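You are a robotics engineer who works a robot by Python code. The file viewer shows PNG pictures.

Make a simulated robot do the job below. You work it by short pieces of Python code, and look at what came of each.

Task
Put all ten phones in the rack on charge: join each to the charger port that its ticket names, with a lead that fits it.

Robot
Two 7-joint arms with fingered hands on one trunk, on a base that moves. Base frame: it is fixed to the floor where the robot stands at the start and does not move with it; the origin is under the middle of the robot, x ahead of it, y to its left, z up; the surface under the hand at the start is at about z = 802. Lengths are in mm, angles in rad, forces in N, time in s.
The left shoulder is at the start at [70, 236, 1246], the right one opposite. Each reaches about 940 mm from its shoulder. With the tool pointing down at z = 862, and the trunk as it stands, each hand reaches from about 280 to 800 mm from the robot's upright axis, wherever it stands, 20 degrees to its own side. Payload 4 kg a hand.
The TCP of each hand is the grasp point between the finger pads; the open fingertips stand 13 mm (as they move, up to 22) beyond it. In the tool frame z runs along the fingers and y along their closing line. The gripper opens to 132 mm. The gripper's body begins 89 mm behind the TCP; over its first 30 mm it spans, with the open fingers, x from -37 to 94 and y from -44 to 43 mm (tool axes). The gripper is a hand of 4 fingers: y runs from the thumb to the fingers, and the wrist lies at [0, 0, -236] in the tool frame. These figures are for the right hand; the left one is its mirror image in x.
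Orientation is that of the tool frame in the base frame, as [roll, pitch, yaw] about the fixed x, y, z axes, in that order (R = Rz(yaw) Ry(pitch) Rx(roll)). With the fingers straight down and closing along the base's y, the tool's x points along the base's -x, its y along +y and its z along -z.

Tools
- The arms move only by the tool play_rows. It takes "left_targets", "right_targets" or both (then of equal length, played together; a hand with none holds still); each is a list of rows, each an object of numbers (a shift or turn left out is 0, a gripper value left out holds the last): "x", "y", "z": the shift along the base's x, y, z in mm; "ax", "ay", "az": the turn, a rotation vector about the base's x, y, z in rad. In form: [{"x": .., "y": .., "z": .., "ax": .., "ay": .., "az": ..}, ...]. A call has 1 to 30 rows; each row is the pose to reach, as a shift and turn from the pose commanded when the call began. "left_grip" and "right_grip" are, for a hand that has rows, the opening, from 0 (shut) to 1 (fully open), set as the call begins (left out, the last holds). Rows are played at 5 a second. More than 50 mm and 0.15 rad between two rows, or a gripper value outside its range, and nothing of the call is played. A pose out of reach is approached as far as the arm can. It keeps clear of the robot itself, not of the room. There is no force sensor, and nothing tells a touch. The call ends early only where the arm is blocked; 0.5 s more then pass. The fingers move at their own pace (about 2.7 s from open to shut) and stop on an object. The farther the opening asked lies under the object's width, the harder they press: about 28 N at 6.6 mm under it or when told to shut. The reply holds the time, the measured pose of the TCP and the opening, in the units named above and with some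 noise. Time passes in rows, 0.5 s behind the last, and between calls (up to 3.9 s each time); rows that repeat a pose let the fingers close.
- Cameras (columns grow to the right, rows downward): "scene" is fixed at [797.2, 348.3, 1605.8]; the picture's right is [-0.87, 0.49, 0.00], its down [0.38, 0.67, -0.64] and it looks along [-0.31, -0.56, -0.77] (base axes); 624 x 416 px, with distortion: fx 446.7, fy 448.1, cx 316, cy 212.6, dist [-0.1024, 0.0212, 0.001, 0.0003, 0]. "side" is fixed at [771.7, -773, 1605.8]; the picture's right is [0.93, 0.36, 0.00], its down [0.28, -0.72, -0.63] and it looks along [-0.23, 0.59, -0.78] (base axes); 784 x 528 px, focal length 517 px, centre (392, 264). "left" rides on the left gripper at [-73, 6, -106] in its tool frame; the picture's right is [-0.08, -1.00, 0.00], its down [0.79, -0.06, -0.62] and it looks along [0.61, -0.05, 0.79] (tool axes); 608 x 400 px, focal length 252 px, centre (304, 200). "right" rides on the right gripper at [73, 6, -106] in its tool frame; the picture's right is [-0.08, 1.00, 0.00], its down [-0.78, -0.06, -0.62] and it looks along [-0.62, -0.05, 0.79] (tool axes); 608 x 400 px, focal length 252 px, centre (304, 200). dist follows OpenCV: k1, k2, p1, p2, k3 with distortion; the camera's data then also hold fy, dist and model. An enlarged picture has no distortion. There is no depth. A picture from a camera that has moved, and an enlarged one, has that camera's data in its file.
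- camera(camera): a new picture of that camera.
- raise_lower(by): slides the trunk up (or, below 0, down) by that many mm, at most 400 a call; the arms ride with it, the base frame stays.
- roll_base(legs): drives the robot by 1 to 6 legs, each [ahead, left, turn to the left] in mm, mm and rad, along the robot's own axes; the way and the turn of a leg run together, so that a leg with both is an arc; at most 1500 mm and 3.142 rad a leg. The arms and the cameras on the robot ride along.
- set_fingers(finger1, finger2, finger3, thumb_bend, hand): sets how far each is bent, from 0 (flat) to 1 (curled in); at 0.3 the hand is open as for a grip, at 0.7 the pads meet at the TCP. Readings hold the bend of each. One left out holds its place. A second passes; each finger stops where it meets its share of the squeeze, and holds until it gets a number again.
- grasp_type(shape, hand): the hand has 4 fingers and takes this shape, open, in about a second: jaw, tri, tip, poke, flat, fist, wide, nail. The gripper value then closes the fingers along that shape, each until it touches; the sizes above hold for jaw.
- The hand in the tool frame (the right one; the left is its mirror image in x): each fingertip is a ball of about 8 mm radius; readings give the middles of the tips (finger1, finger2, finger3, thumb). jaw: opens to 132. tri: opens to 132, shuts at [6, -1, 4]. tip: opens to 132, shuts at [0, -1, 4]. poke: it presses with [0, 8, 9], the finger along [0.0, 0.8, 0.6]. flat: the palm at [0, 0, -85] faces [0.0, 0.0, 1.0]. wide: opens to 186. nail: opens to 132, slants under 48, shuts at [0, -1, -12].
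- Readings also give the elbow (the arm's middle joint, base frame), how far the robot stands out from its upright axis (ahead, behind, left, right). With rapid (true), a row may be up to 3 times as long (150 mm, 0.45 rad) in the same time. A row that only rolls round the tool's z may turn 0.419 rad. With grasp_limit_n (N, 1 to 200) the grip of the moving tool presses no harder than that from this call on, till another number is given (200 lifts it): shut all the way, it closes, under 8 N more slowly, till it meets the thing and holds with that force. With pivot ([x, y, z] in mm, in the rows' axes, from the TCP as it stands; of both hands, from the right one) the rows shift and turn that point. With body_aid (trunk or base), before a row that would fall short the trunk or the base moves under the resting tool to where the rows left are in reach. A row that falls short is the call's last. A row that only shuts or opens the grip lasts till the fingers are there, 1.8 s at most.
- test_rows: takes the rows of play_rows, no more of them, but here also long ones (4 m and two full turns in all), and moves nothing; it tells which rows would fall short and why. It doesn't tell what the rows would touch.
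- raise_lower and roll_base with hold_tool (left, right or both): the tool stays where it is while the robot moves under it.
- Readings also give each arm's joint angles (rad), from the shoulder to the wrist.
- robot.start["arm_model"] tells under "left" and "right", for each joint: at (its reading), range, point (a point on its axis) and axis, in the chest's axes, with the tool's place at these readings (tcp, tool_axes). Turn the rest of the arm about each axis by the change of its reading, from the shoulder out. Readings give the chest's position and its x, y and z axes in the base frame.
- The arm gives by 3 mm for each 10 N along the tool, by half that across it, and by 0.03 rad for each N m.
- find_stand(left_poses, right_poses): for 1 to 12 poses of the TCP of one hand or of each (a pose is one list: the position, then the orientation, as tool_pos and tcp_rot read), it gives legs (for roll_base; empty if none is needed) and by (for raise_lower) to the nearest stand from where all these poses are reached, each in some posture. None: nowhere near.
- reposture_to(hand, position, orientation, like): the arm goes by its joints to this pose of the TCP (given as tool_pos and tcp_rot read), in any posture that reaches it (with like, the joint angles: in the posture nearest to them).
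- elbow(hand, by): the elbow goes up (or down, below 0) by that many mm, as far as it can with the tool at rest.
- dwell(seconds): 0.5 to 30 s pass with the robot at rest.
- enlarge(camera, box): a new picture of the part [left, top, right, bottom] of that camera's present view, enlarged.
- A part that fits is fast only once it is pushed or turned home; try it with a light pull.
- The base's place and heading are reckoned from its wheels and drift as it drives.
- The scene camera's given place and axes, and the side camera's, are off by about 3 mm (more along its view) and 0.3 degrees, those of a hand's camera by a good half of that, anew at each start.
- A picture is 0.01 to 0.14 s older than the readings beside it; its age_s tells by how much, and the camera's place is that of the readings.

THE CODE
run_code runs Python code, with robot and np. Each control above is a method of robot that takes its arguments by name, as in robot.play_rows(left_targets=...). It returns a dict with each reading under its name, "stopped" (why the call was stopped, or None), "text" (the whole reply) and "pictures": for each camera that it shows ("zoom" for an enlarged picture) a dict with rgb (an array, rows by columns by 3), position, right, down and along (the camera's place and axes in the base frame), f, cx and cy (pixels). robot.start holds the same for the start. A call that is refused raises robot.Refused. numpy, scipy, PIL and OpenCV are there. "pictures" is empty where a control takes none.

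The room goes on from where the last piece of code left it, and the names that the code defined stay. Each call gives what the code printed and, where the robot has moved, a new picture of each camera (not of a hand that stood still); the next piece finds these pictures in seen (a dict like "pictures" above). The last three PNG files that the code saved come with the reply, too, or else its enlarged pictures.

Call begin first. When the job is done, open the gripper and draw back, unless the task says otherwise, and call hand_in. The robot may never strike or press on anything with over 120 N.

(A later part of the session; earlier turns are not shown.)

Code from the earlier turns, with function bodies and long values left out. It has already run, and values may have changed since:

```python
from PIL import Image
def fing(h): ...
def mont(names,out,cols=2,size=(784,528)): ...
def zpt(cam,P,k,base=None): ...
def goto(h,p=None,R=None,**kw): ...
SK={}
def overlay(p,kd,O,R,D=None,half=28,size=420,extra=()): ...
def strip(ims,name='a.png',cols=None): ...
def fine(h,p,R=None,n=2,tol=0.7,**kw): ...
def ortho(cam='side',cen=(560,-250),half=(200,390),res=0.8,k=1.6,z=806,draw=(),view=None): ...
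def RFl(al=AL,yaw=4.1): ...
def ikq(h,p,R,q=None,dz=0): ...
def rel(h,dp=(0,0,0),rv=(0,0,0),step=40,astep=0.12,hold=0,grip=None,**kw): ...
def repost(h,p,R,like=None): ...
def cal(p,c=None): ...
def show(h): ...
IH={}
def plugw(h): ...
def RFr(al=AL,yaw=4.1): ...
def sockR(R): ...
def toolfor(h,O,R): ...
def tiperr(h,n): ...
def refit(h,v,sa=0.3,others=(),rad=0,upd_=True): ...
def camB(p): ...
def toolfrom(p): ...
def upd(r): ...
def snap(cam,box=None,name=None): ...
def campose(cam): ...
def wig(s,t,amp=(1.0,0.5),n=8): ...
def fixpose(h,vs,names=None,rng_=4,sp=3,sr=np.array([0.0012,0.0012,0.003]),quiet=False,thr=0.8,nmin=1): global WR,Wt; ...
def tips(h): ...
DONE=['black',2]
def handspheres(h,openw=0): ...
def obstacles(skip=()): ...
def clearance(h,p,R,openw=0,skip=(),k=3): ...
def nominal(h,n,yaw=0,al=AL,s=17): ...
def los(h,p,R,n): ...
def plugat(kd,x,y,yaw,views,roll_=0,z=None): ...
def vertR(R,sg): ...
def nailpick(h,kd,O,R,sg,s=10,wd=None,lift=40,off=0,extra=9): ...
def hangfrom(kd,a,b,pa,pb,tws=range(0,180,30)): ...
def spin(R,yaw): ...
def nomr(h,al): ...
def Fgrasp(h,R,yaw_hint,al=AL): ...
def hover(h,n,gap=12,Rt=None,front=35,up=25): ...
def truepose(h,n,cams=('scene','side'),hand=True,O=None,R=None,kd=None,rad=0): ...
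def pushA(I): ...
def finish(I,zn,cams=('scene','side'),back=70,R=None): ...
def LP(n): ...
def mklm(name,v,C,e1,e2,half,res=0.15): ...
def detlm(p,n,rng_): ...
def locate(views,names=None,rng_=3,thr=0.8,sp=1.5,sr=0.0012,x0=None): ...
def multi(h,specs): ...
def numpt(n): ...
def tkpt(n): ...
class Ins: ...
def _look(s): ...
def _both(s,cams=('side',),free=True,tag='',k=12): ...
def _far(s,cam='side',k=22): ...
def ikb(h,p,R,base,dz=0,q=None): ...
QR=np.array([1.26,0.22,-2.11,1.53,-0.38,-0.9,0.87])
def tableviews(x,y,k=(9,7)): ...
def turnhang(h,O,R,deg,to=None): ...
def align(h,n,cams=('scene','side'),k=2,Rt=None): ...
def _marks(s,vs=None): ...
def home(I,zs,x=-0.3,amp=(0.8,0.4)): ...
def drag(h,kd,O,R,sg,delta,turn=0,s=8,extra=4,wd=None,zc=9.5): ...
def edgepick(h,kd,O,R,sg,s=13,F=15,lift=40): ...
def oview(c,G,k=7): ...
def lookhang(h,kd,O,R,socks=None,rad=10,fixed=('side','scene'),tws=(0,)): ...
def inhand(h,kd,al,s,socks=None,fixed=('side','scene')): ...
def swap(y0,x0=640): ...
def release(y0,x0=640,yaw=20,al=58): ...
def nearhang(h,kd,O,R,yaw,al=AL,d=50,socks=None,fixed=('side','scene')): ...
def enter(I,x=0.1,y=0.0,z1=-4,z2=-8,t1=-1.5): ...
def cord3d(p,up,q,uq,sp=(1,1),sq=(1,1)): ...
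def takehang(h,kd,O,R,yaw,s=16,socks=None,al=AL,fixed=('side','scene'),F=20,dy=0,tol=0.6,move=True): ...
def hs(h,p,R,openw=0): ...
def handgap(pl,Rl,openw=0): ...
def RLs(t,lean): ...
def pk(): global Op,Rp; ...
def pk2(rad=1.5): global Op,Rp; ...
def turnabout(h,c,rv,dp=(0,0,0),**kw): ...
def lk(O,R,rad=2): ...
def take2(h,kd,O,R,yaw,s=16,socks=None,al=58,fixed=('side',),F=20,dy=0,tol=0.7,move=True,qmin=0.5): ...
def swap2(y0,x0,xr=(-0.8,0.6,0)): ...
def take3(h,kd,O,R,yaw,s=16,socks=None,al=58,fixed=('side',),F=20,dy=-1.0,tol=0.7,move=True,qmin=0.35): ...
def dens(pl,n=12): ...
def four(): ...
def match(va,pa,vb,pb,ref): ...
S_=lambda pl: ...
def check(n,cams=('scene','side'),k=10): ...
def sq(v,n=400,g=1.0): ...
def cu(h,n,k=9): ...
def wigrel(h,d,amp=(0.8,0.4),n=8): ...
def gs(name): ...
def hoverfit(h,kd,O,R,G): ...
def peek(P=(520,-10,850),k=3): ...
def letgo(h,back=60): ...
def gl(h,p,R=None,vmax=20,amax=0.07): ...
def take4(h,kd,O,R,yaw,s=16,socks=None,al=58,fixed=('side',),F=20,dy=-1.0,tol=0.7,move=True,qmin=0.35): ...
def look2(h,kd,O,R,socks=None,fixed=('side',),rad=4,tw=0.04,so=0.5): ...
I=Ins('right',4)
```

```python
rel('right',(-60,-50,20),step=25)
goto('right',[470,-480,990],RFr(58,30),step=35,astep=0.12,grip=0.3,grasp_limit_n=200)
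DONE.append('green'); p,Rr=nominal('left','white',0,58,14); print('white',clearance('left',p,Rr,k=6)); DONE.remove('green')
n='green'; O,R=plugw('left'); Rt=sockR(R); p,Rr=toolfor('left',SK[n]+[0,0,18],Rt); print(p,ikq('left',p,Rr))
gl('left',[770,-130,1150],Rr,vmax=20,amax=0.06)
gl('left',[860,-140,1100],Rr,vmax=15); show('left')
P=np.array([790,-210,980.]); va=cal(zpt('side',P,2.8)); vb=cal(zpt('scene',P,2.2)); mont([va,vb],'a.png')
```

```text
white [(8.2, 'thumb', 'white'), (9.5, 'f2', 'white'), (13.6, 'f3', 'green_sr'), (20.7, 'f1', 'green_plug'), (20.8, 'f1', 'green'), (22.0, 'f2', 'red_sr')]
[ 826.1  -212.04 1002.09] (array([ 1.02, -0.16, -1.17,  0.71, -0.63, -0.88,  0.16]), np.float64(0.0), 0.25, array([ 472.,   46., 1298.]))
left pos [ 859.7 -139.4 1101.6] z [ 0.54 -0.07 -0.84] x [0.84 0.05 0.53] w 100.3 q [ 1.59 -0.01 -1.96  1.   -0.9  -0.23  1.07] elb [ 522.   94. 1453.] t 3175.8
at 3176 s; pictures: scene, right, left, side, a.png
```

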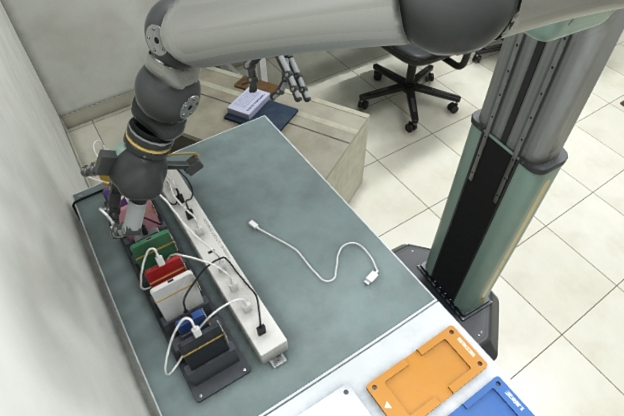

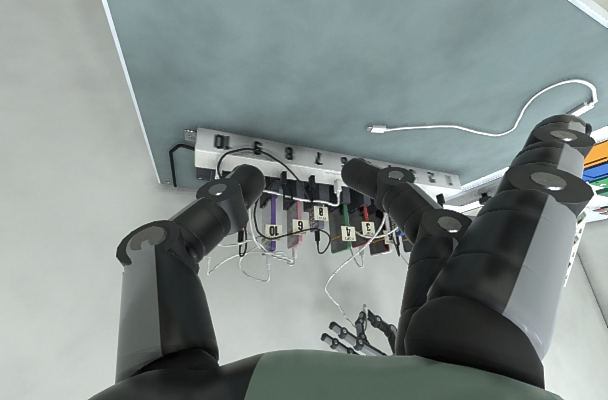

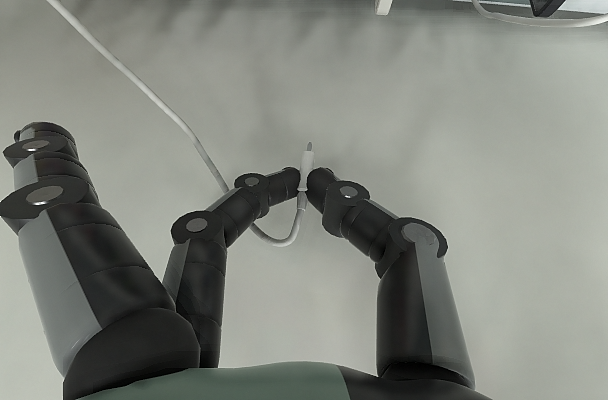

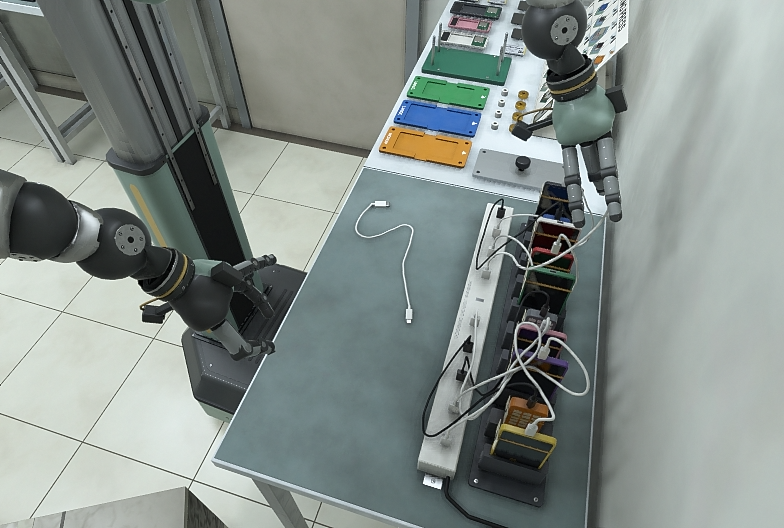

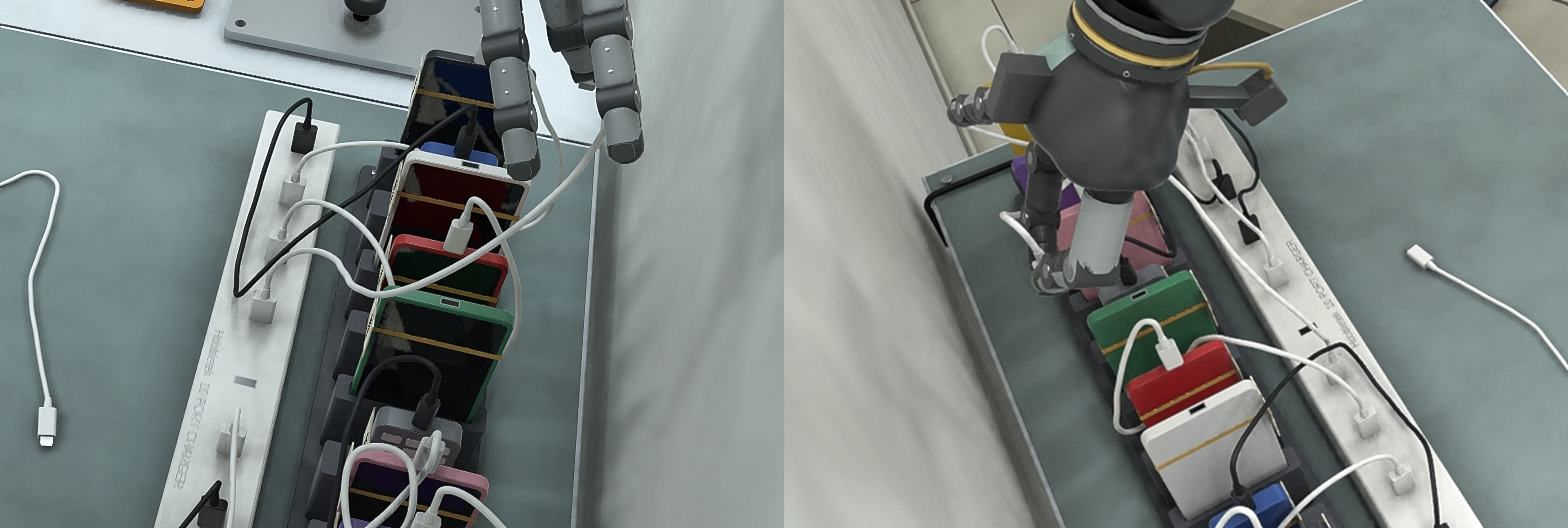

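```python
gl('left',[880,-165,1045],Rr,vmax=12); gl('left',[865,-212,1025],Rr,vmax=10); gl('left',p+[0,0,8],Rr,vmax=8); r=fine('left',p,Rr,step=6); show('left')
P=np.array([790,-240,960.]); va=cal(zpt('side',P,3)); vb=cal(zpt('scene',P,2.6)); mont([va,vb],'a.png')
```

```text
left pos [ 825.4 -211.5 1003.2] z [ 0.54 -0.07 -0.84] x [0.84 0.05 0.53] w 100.3 q [ 0.93 -0.13 -1.03  0.82 -0.54 -0.99 -0.03] elb [ 462.   53. 1272.] t 3184.9
at 3185 s; pictures: scene, left, side, a.png
```

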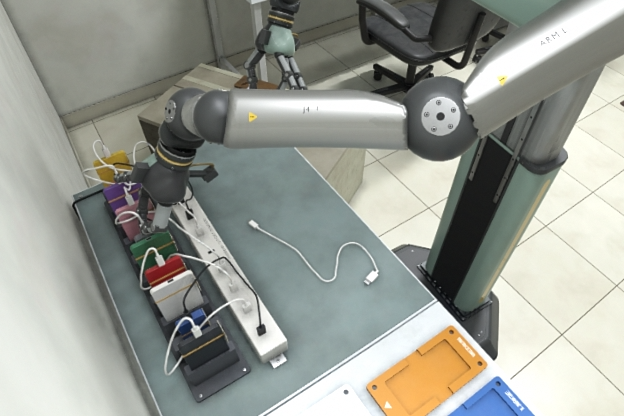

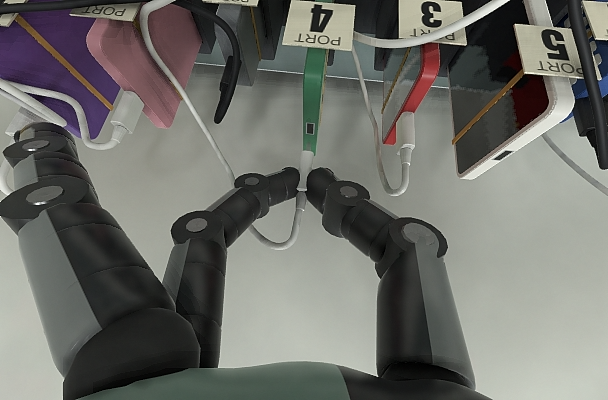

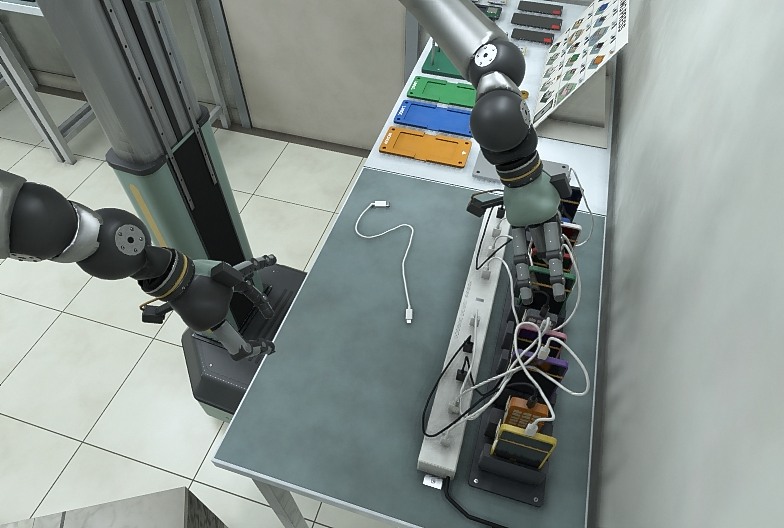

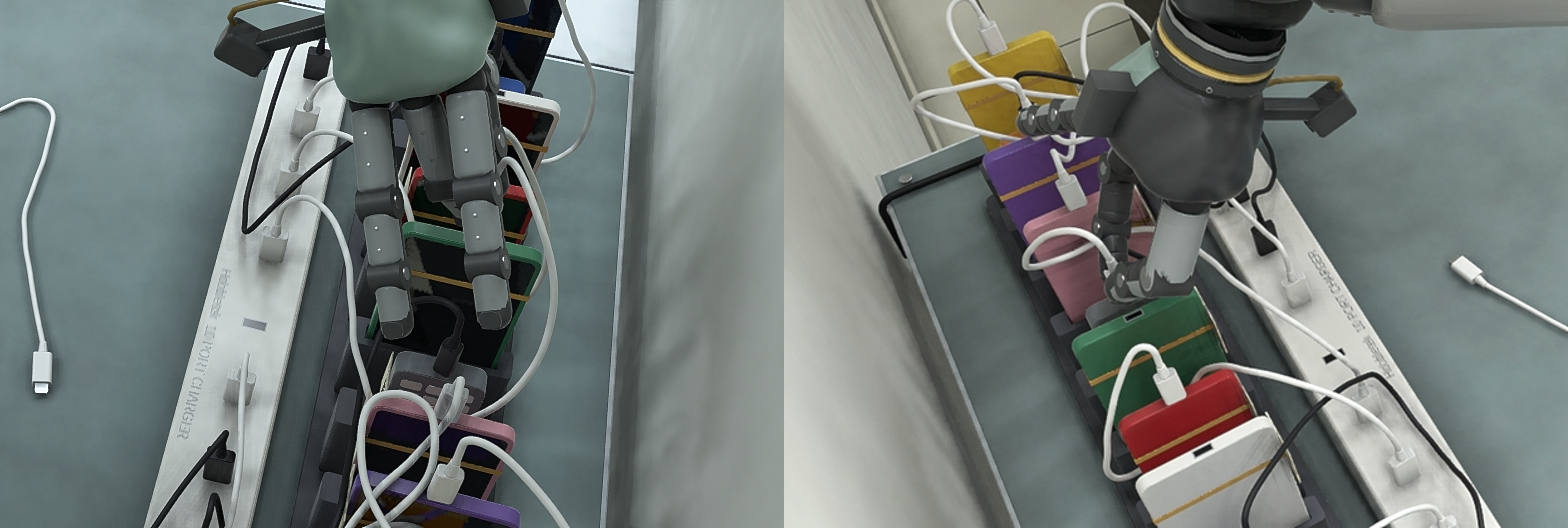

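```python
print(clearance('left',p-[0,0,19],Rr,k=5))
ih0=IH['left']; I=align('left','green',cams=('scene',)); print(ih0[1],IH['left'][1]); I.close(8); strip(I.first+I.ims[-2:])
```

```text
[(8.8, 'thumb', 'green'), (9.6, 'f2', 'green'), (17.5, 'f3', 'pink_sr'), (18.3, 'thumb', 'red_sr'), (23.6, 'f1', 'pink_plug')]
fixpose [-0.39  0.79 -0.53] [0.  0.  0.1] 0.09 ['green', 'green'] 
marks ['t']
tip [-1.41  0.77 12.57] front [-1.43  0.74 19.07] tilt [ 0.2  0.3 -0.6] [(62, 0.84), (24, 0.79)]
start tip [-1.45  0.69 12.54] cmd [-1.45  0.69 12.54] tilt [-0.   0.1 -0.8] slip [ 0.  -0.   0.1] [ 0.2 -0.2 -0.2] [(55, 0.89)]
hover tip [1.9  0.43 2.89] cmd [0.95 0.22 3.24] tilt [-0.   0.3 -0.2] slip [ 0.1 -0.  -0.1] [-0.6  0.2  0.1] [(63, 0.87)]
hover tip [1.6  0.08 2.5 ] cmd [0.53 0.03 2.97] tilt [0.2 0.3 0.4] slip [ 0.1 -0.1  0. ] [-0.6  0.   0.2] [(62, 0.84)]
[-8.29 -1.26 17.74] [-8.78 -0.77 17.44]
at 3187 s; pictures: scene, left, side, a.png
```

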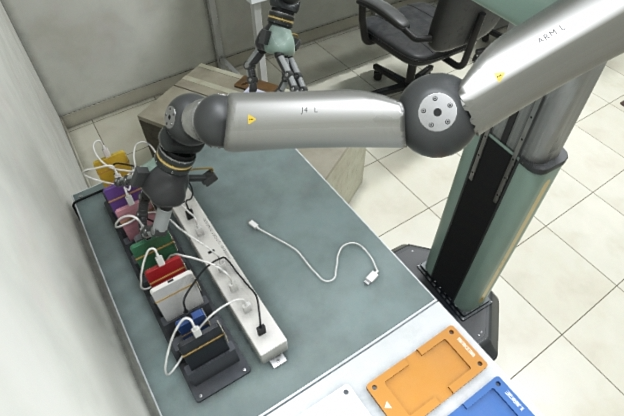

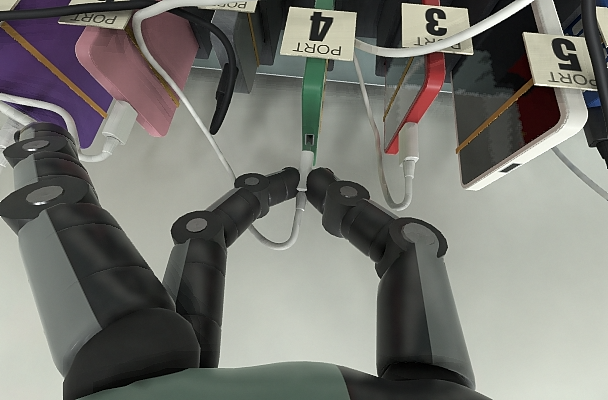

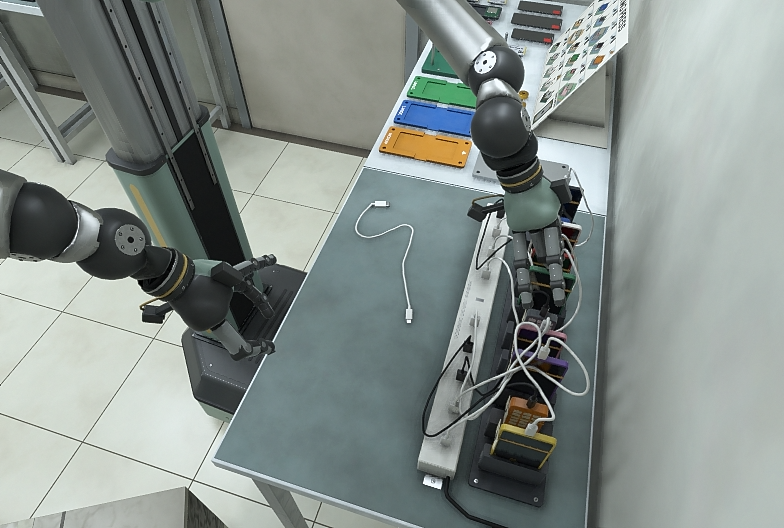

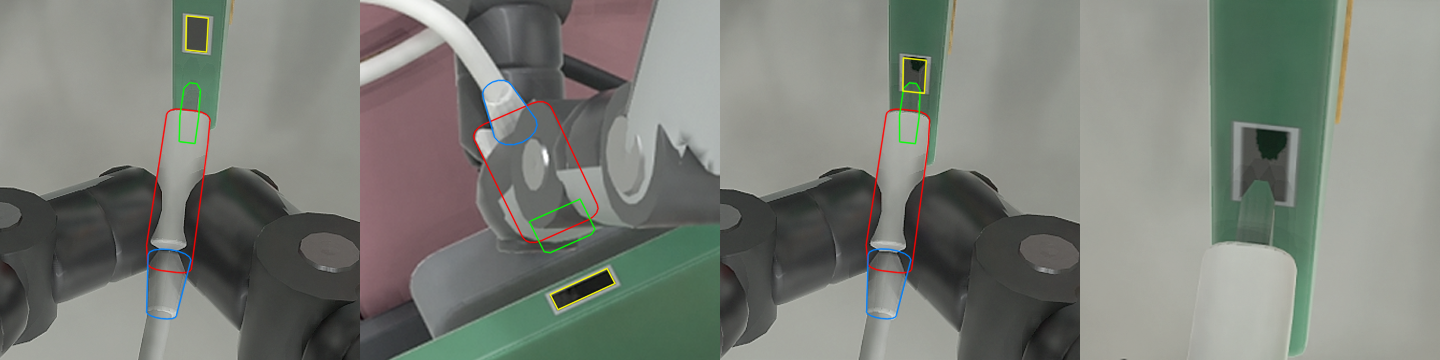

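```python
I.b=I.b[1:]; I.ims=[]
I.to([0,0,2.6]); I.meas(tag='hover'); I.to([0,0,1.6]); I.meas(tag='hover'); I.close(8); I.pics(2)
```

```text
hover tip [-0.36 -0.45  2.59] cmd [-0.12 -0.15  2.6 ] tilt [0.2 0.2 0.9] slip [-0.2  0.1 -0. ] [-0.5 -0.   0. ] [(62, 0.84)]
hover tip [-1.39  0.82  0.73] cmd [-0.35  0.21  1.38] tilt [0.6 0.4 0.7] slip [ 0.4 -0.2 -0.1] [0.1 0.2 0.4] [(62, 0.85)]
at 3188 s; pictures: scene, side, a.png
```

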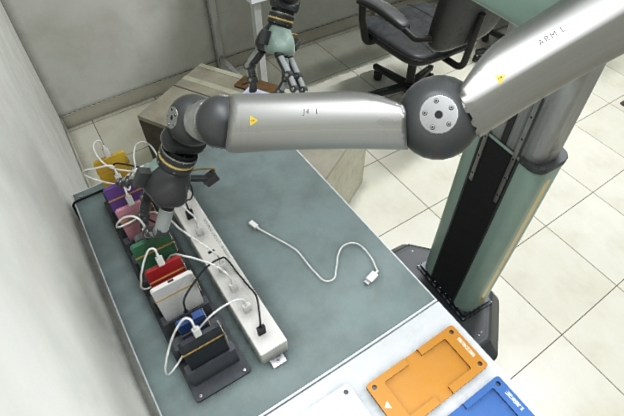

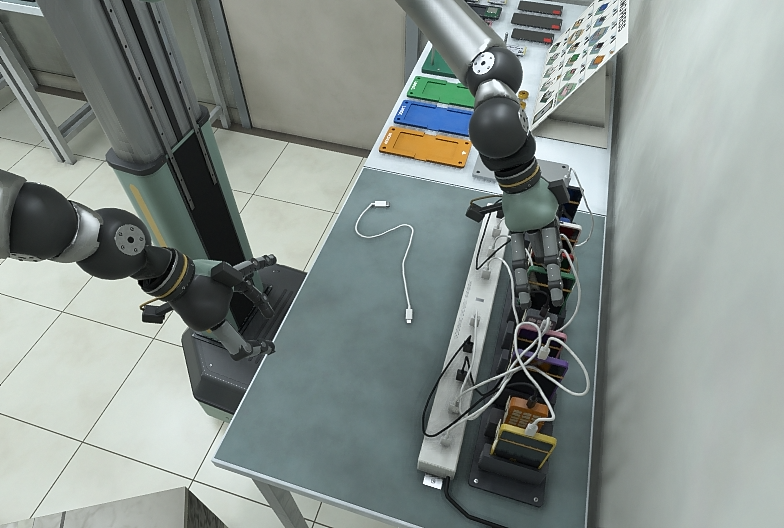

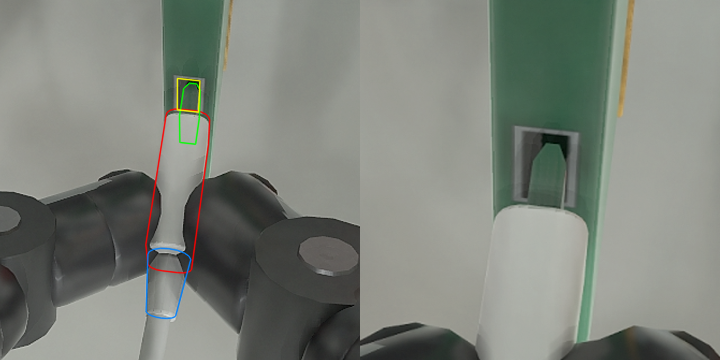

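```python
I.ims=[]
I.wig([0.2,-0.1,-3],amp=(0.7,0.3)); e=I.meas(False,'enter'); I.close(8)
if e[2]<-0.6:
    I.wig([0.1,-0.1,-6],amp=(0.6,0.4)); e=I.meas(False,'push'); I.close(8)
I.pics(4)
```

```text
enter tip [-0.54  0.24 -1.38] cmd [ 0.2 -0.1 -3. ] tilt [1.2 0.4 0.9] slip [-0.3  0.2  0. ] [-0.2 -0.   0.4] [(60, 0.8)]
push tip [ 0.51  0.17 -1.88] cmd [ 0.1 -0.1 -6. ] tilt [0.8 0.4 1. ] slip [-0.2  0.1  0. ] [ 0.   0.1 -0.4] [(61, 0.77)]
at 3192 s; pictures: scene, side, a.png
```

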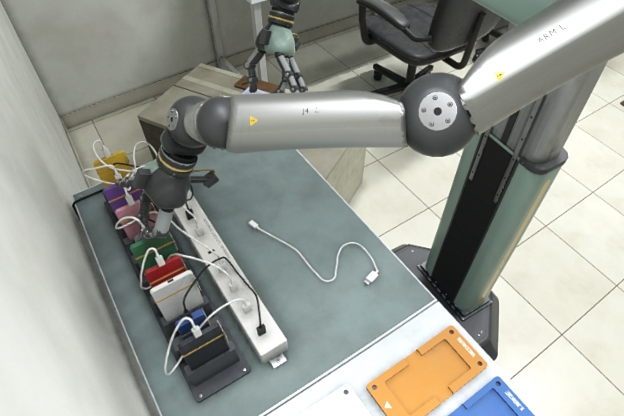

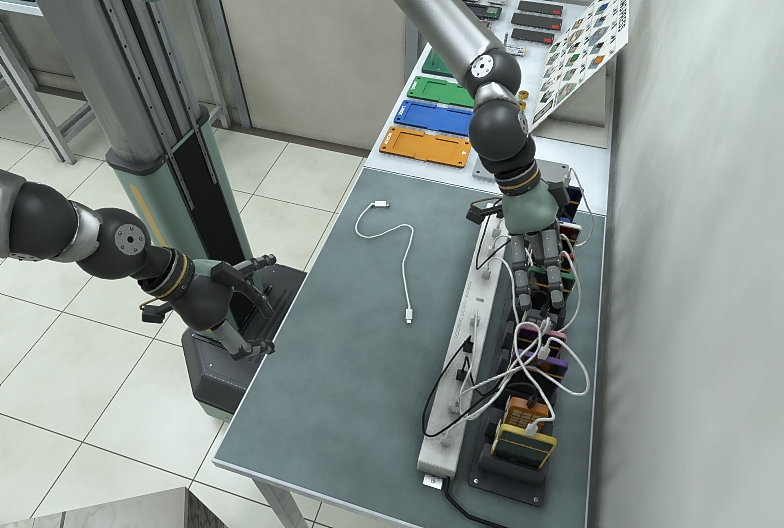

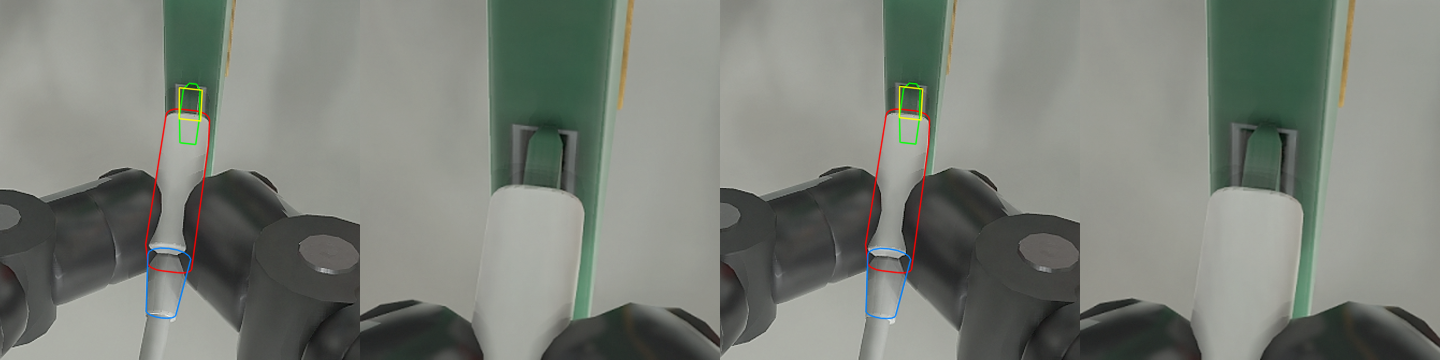

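```python
I.ims=[]
I.to([0.2,0,1.0],step=2); I.to([1.4,-0.3,1.0],step=2,hold=2); I.meas(False,'hover'); I.close(8)
I.wig([1.4,-0.3,-3],amp=(0.5,0.3)); e=I.meas(False,'enter'); I.close(8)
I.pics(4)
```

```text
hover tip [0.73 0.2  1.19] cmd [ 1.4 -0.3  1. ] tilt [1.  0.3 1.4] slip [ 0.2 -0.1  0. ] [-0.4 -0.2  0.3] [(61, 0.77)]
enter tip [ 0.84  0.06 -1.67] cmd [ 1.4 -0.3 -3. ] tilt [1.4 0.3 1.8] slip [-0.2  0.1  0.1] [-0.5 -0.1  0.4] [(60, 0.85)]
at 3196 s; pictures: scene, side, a.png
```

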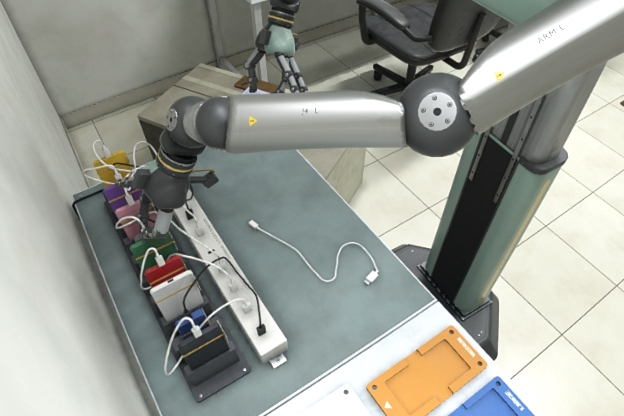

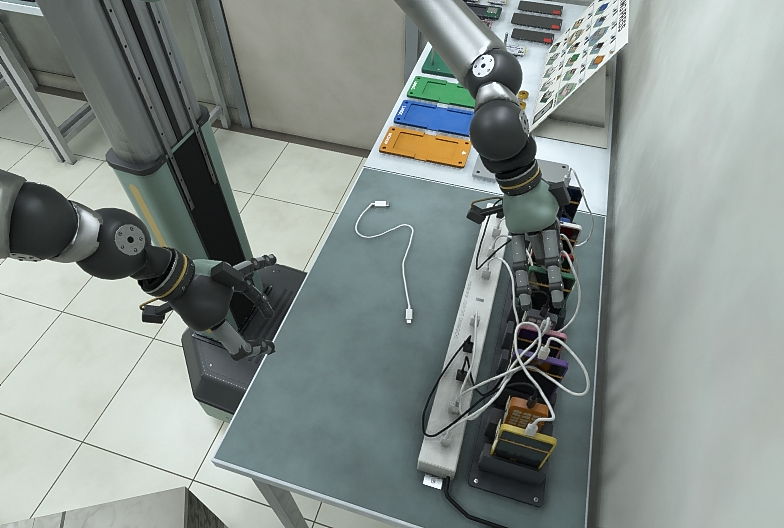

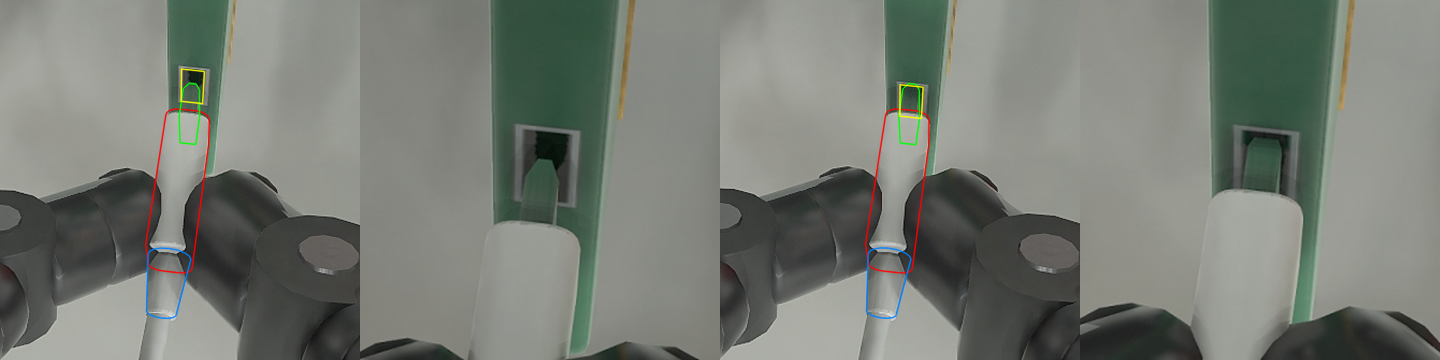

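```python
I.ims=[]
for z in (-6,-9):
    I.wig([1.2,-0.2,z],amp=(0.7,0.4)); e=I.meas(False,'push'); I.close(8)
I.pics(4)
```

```text
push tip [ 0.49 -0.12 -1.44] cmd [ 1.2 -0.2 -6. ] tilt [1.3 0.4 1.9] slip [-0.6  0.3 -0. ] [-0.1  0.2 -0.2] [(60, 0.82)]
push tip [ 1.11 -0.21 -3.99] cmd [ 1.2 -0.2 -9. ] tilt [1.6 0.2 2.3] slip [ 0.5 -0.3  0. ] [-0.4 -0.   0.2] [(59, 0.69)]
at 3200 s; pictures: scene, side, a.png
```

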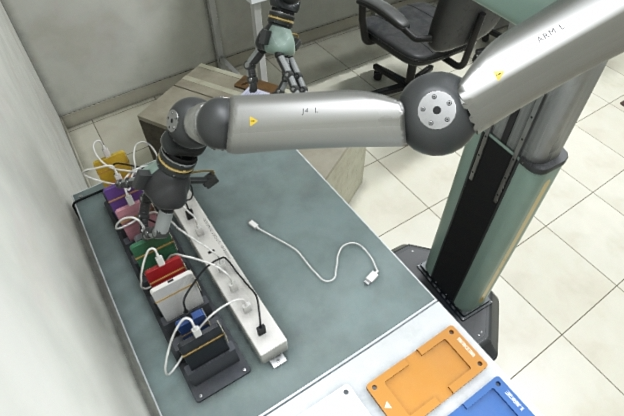

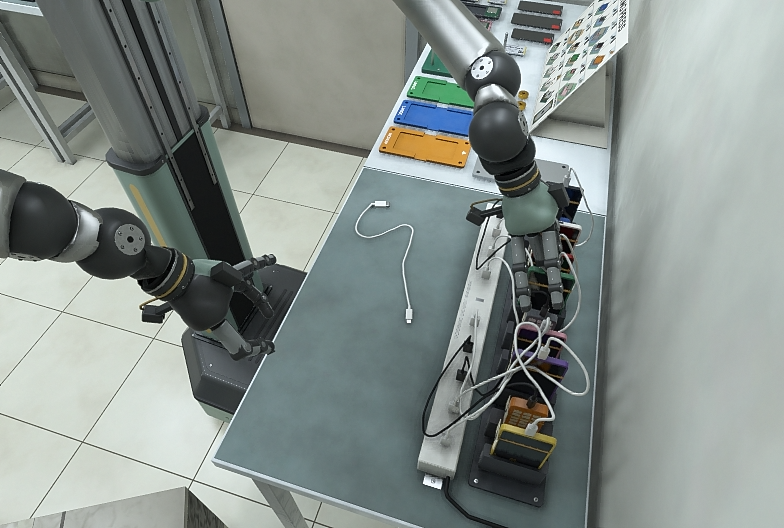

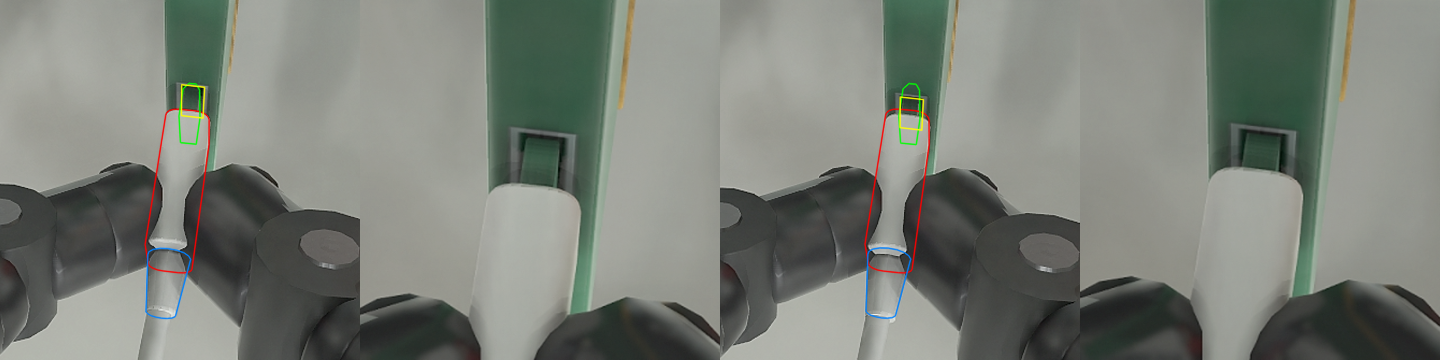

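```python
I.ims=[]
for z in (-12,-14.5):
    I.wig([1.0,-0.2,z],amp=(0.7,0.4)); e=I.meas(False,'push'); I.close(8)
I.pics(4); fing('left')
```

```text
push tip [ 1.51 -0.03 -7.02] cmd [  1.   -0.2 -12. ] tilt [1.8 0.5 2. ] slip [-0.3  0.2 -0. ] [0.3 0.2 0.3] [(59, 0.75)]
push tip [ 1.65 -0.12 -8.1 ] cmd [  1.   -0.2 -14.5] tilt [2.1 1.  1.8] slip [-0.1  0.1 -0.1] [0.1 0.6 0.3] [(58, 0.69)]
left fingers w 99.7 bend [0.0, 0.71, 0.0, 0.7] tips [[-22.9, 103.4, -12.8], [0.0, 7.7, 4.2], [22.2, 102.7, -12.9], [-0.2, -8.3, 1.9]] t 3204.4
at 3204 s; pictures: scene, left, side, a.png
```

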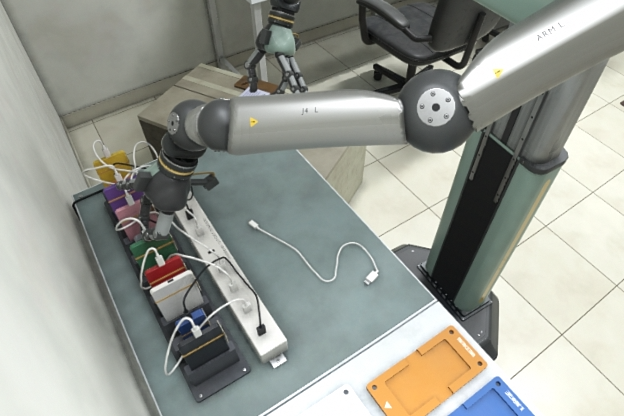

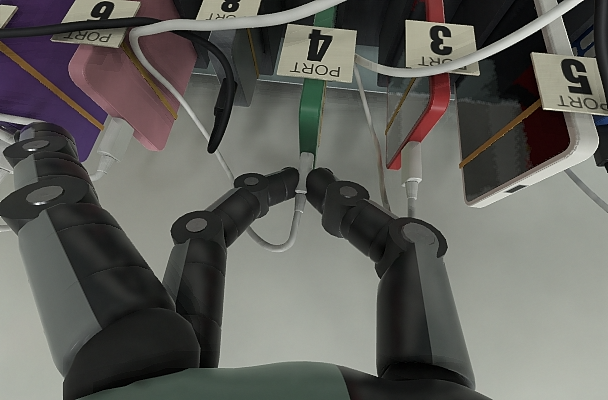

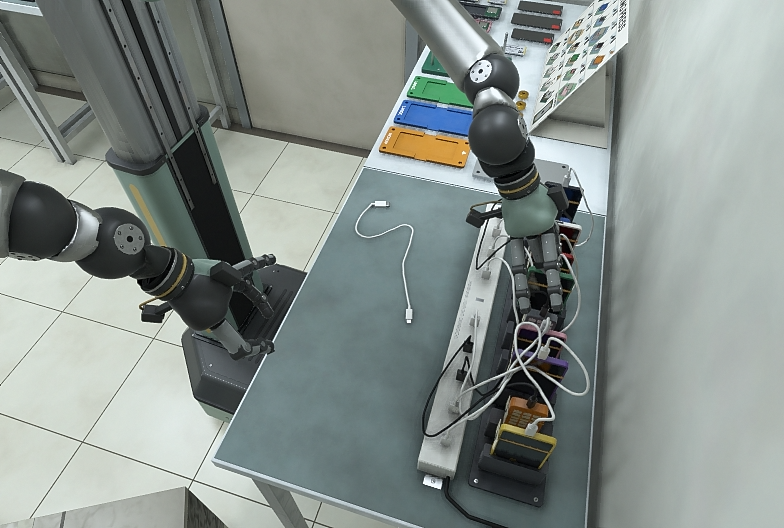

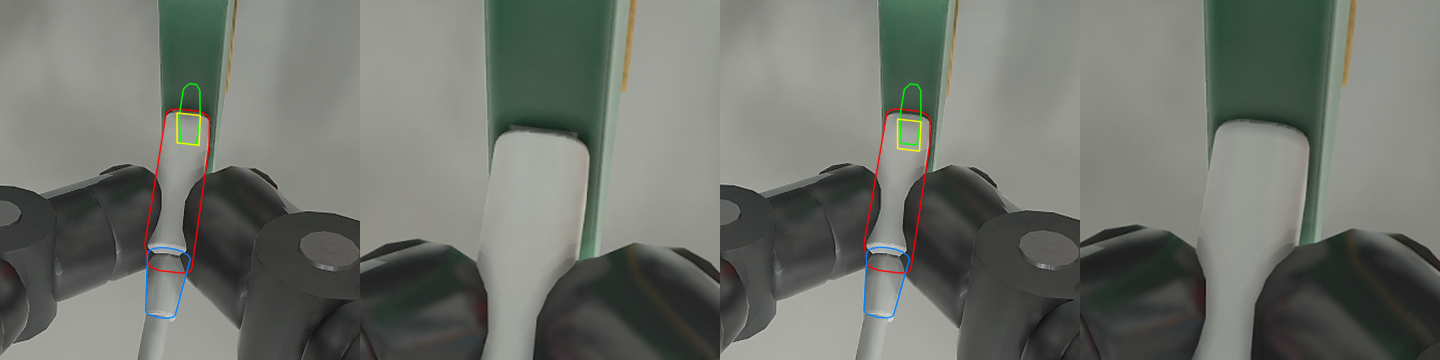

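```python
I.wig([1.0,-0.2,-16],amp=(0.6,0.3)); e=I.meas(False,'push'); I.close(8); c1=I.ims[-1]
I.b=[b-np.array([1.0,-0.2,0]) for b in I.b]
O=finish(I,-8.8,cams=('scene',)); show('left'); print(DONE)
strip([c1,cu('left','green'),sq(zpt('left',SK['pink']+[0,0,6],9),360,1.2),sq(zpt('left',SK['red']+[0,0,6],9),360,1.2)])
```

```text
push tip [ 1.87 -0.12 -7.64] cmd [  1.   -0.2 -16. ] tilt [2.  1.2 1.9] slip [-0.6  0.4  0. ] [-0.   0.2 -0.1] [(57, 0.72)]
light pull: hand rose 2.6
left fingers w 114.2 bend [0.0, 0.63, 0.0, 0.61] tips [[-22.9, 103.4, -12.8], [-0.2, 18.5, 5.4], [22.9, 103.8, -12.4], [0.1, -23.6, 2.7]] t 3211.9
tip [-0.35  0.88 -6.2 ] front [-0.33  0.82  0.3 ] tilt [-0.2  0.5  1.5] [(97, 0.74), (90, 0.73)]
left pos [ 758.9 -201.8 1040.1] z [ 0.54 -0.07 -0.84] x [0.84 0.05 0.53] w 114.2 q [ 0.77 -0.02 -0.92  1.26 -0.72 -1.27  0.09] elb [ 432.   93. 1228.] t 3215.6
['black', 2, 1, 'blue', 8, 'grey', 6, 'pink', 7, 'orange', 10, 'purple', 9, 'yellow', 3, 'red', 4, 'green']
at 3216 s; pictures: scene, left, side, a.png
```

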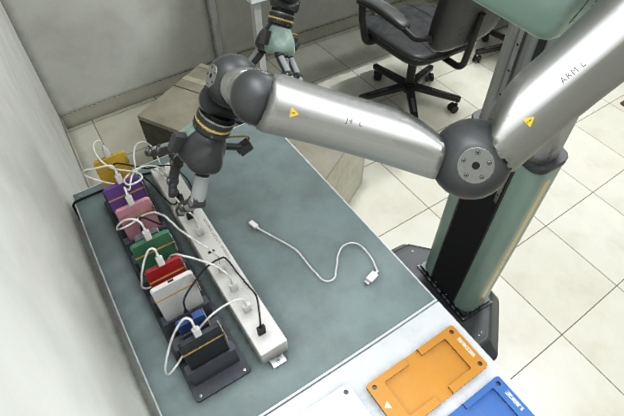

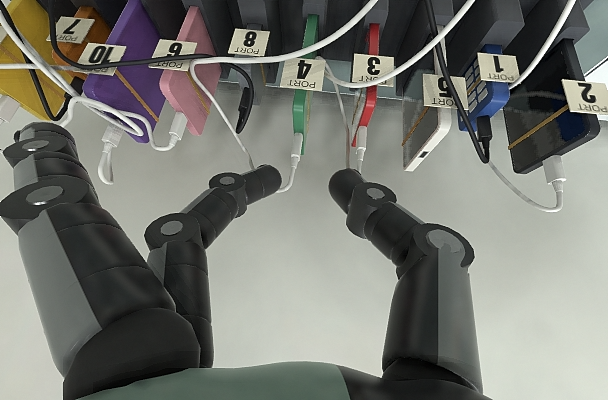

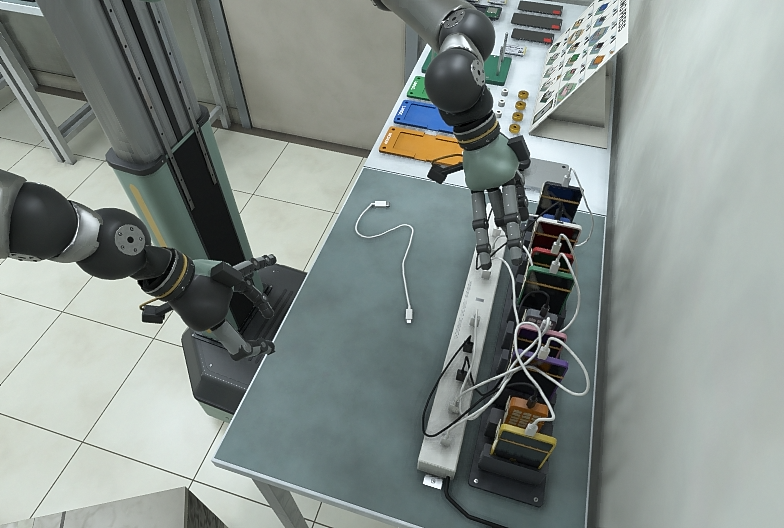

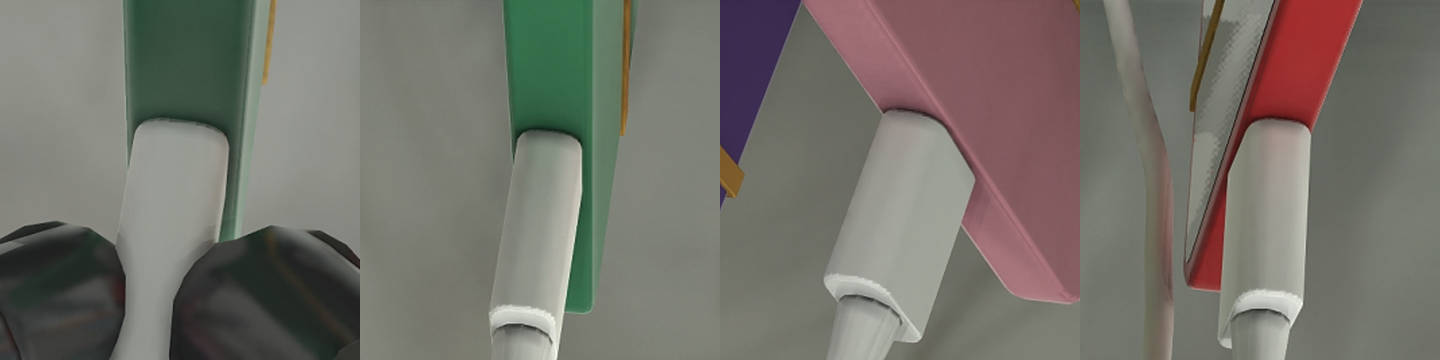

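```python
rel('left',(-40,10,60),step=25); upd(robot.elbow(hand='left',by=220)); show('left')
r=goto('left',[620,20,1140],RFl(58,-30),step=30,astep=0.12,grip=0.3,grasp_limit_n=200); show('left')
r=goto('left',[600,220,1130],RFl(58,-50),step=35); show('left')
im,p_=ortho('side',cen=(520,-110),half=(150,200),res=0.45,k=2.8); Image.fromarray(im).save('a.png')
```

```text
left pos [ 718.8 -194.8 1100.3] z [ 0.54 -0.07 -0.84] x [0.84 0.05 0.53] w 114.1 q [ 0.78 -0.1  -0.72  1.38 -1.45 -1.46  0.65] elb [ 436.   71. 1236.] t 3217.8
left pos [ 619.7   22.1 1141.9] z [ 0.46 -0.26 -0.85] x [ 0.74 -0.42  0.53] w 40.0 q [ 0.06 -0.14 -0.14  2.26  0.3  -1.84 -2.25] elb [ 230.   70. 1118.] t 3222.1
SHORT left [ -9.56 113.27  -4.  ] 0.196 [ 0.13 -0.17  0.15  2.24  0.54 -2.01 -2.86]
left pos [ 609.6  106.7 1134. ] z [ 0.41 -0.33 -0.85] x [ 0.66 -0.53  0.53] w 40.0 q [ 0.13 -0.17  0.15  2.24  0.54 -2.01 -2.86] elb [ 255.   72. 1125.] t 3223.6
at 3224 s; pictures: scene, left, side, a.png
```

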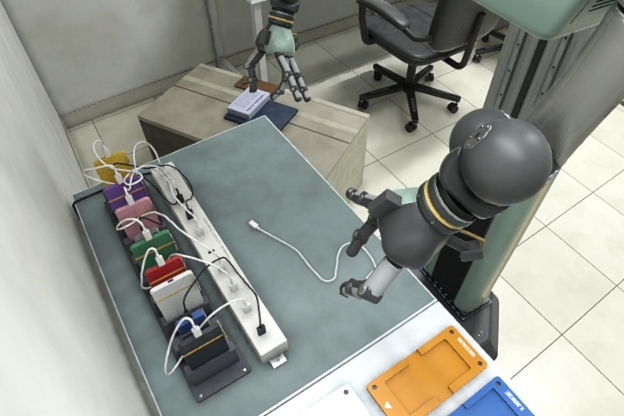

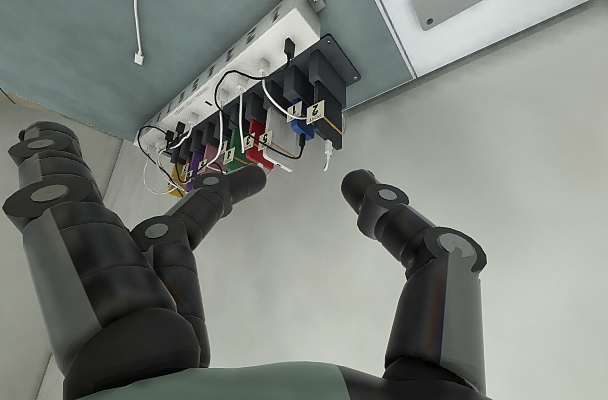

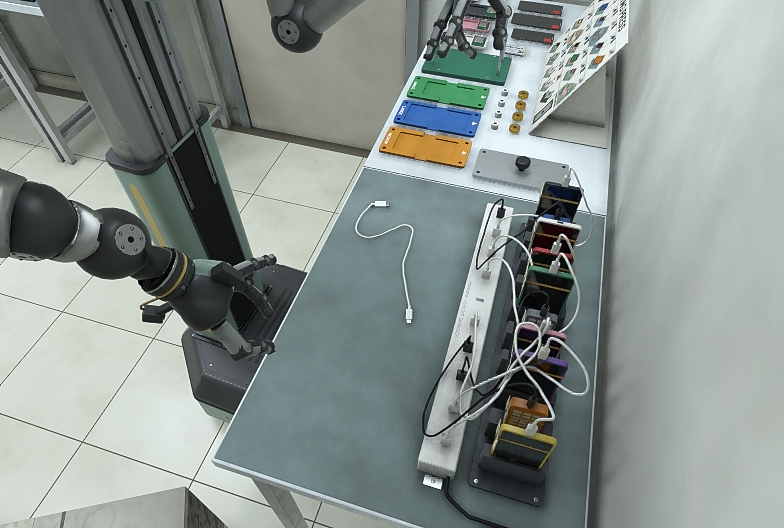

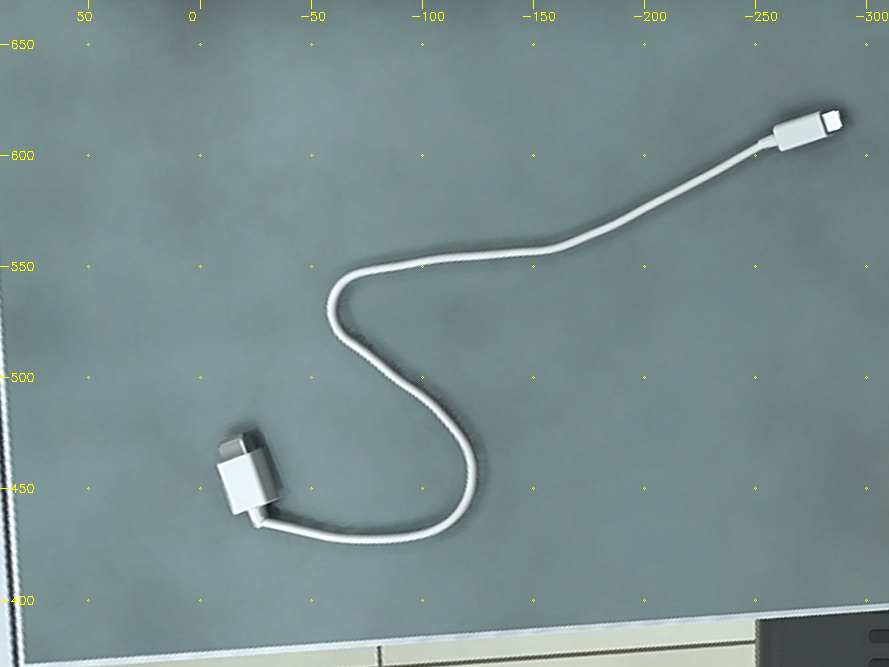

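```python
r=goto('left',[600,20,1180],RFl(58,-30),step=20)
repost('left',[590,60,1170],RFl(58,-40),like=[1.6,1.1,-1.7,2.15,-0.9,-0.2,0.3])
r=goto('left',[600,300,1130],RFl(58,-50),step=35); show('left')
tv=tableviews(455,-20)
OA,RA=plugat('A',464,-15,18,tv,roll_=90)
strip([overlay(tv[0],'A',OA,RA,size=400),overlay(tv[1],'A',OA,RA,size=400)])
for sg in(1,-1): print(sg,ikq('right',OA+[0,0,10],vertR(RA,sg),QR),ikq('right',[600,-180,1320],vertR(RA,sg),QR))
show('right')
```

```text
left pos [ 599.7  301.3 1129.1] z [ 0.34 -0.41 -0.85] x [ 0.55 -0.65  0.53] w 40.0 q [ 1.42  1.55 -1.62  1.89 -0.89  0.22 -0.5 ] elb [ 216.  471. 1452.] t 3233.6
A [464.6  -15.89 803.92] yaw 17.8 [(138, 0.82), (112, 0.33)]
1 (array([ 0.08, -0.14, -0.85,  1.3 ,  0.25, -1.45,  1.87]), np.float64(0.0), 0.26, array([ 222., -270., 1122.])) (array([ 1.97,  0.35, -1.51,  1.77, -1.47,  0.28,  3.  ]), np.float64(483.0), 0.0, array([ 484., -430., 1593.]))
-1 (array([ 0.77, -0.06, -1.59,  1.11, -1.17, -0.71,  0.71]), np.float64(0.0), 0.29, array([ 414., -288., 1212.])) (array([ 2.31,  0.32, -2.03,  1.79, -1.22,  0.64,  1.12]), np.float64(0.0), 0.25, array([ 434., -422., 1679.]))
right pos [ 470.3 -477.6  990.6] z [ 0.46  0.26 -0.85] x [-0.73 -0.42 -0.53] w 39.8 q [ 1.02  1.67 -1.93  2.18 -0.18 -0.25 -0.4 ] elb [ 166. -695. 1455.] t 3233.6
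at 3234 s; pictures: scene, left, side, a.png
```

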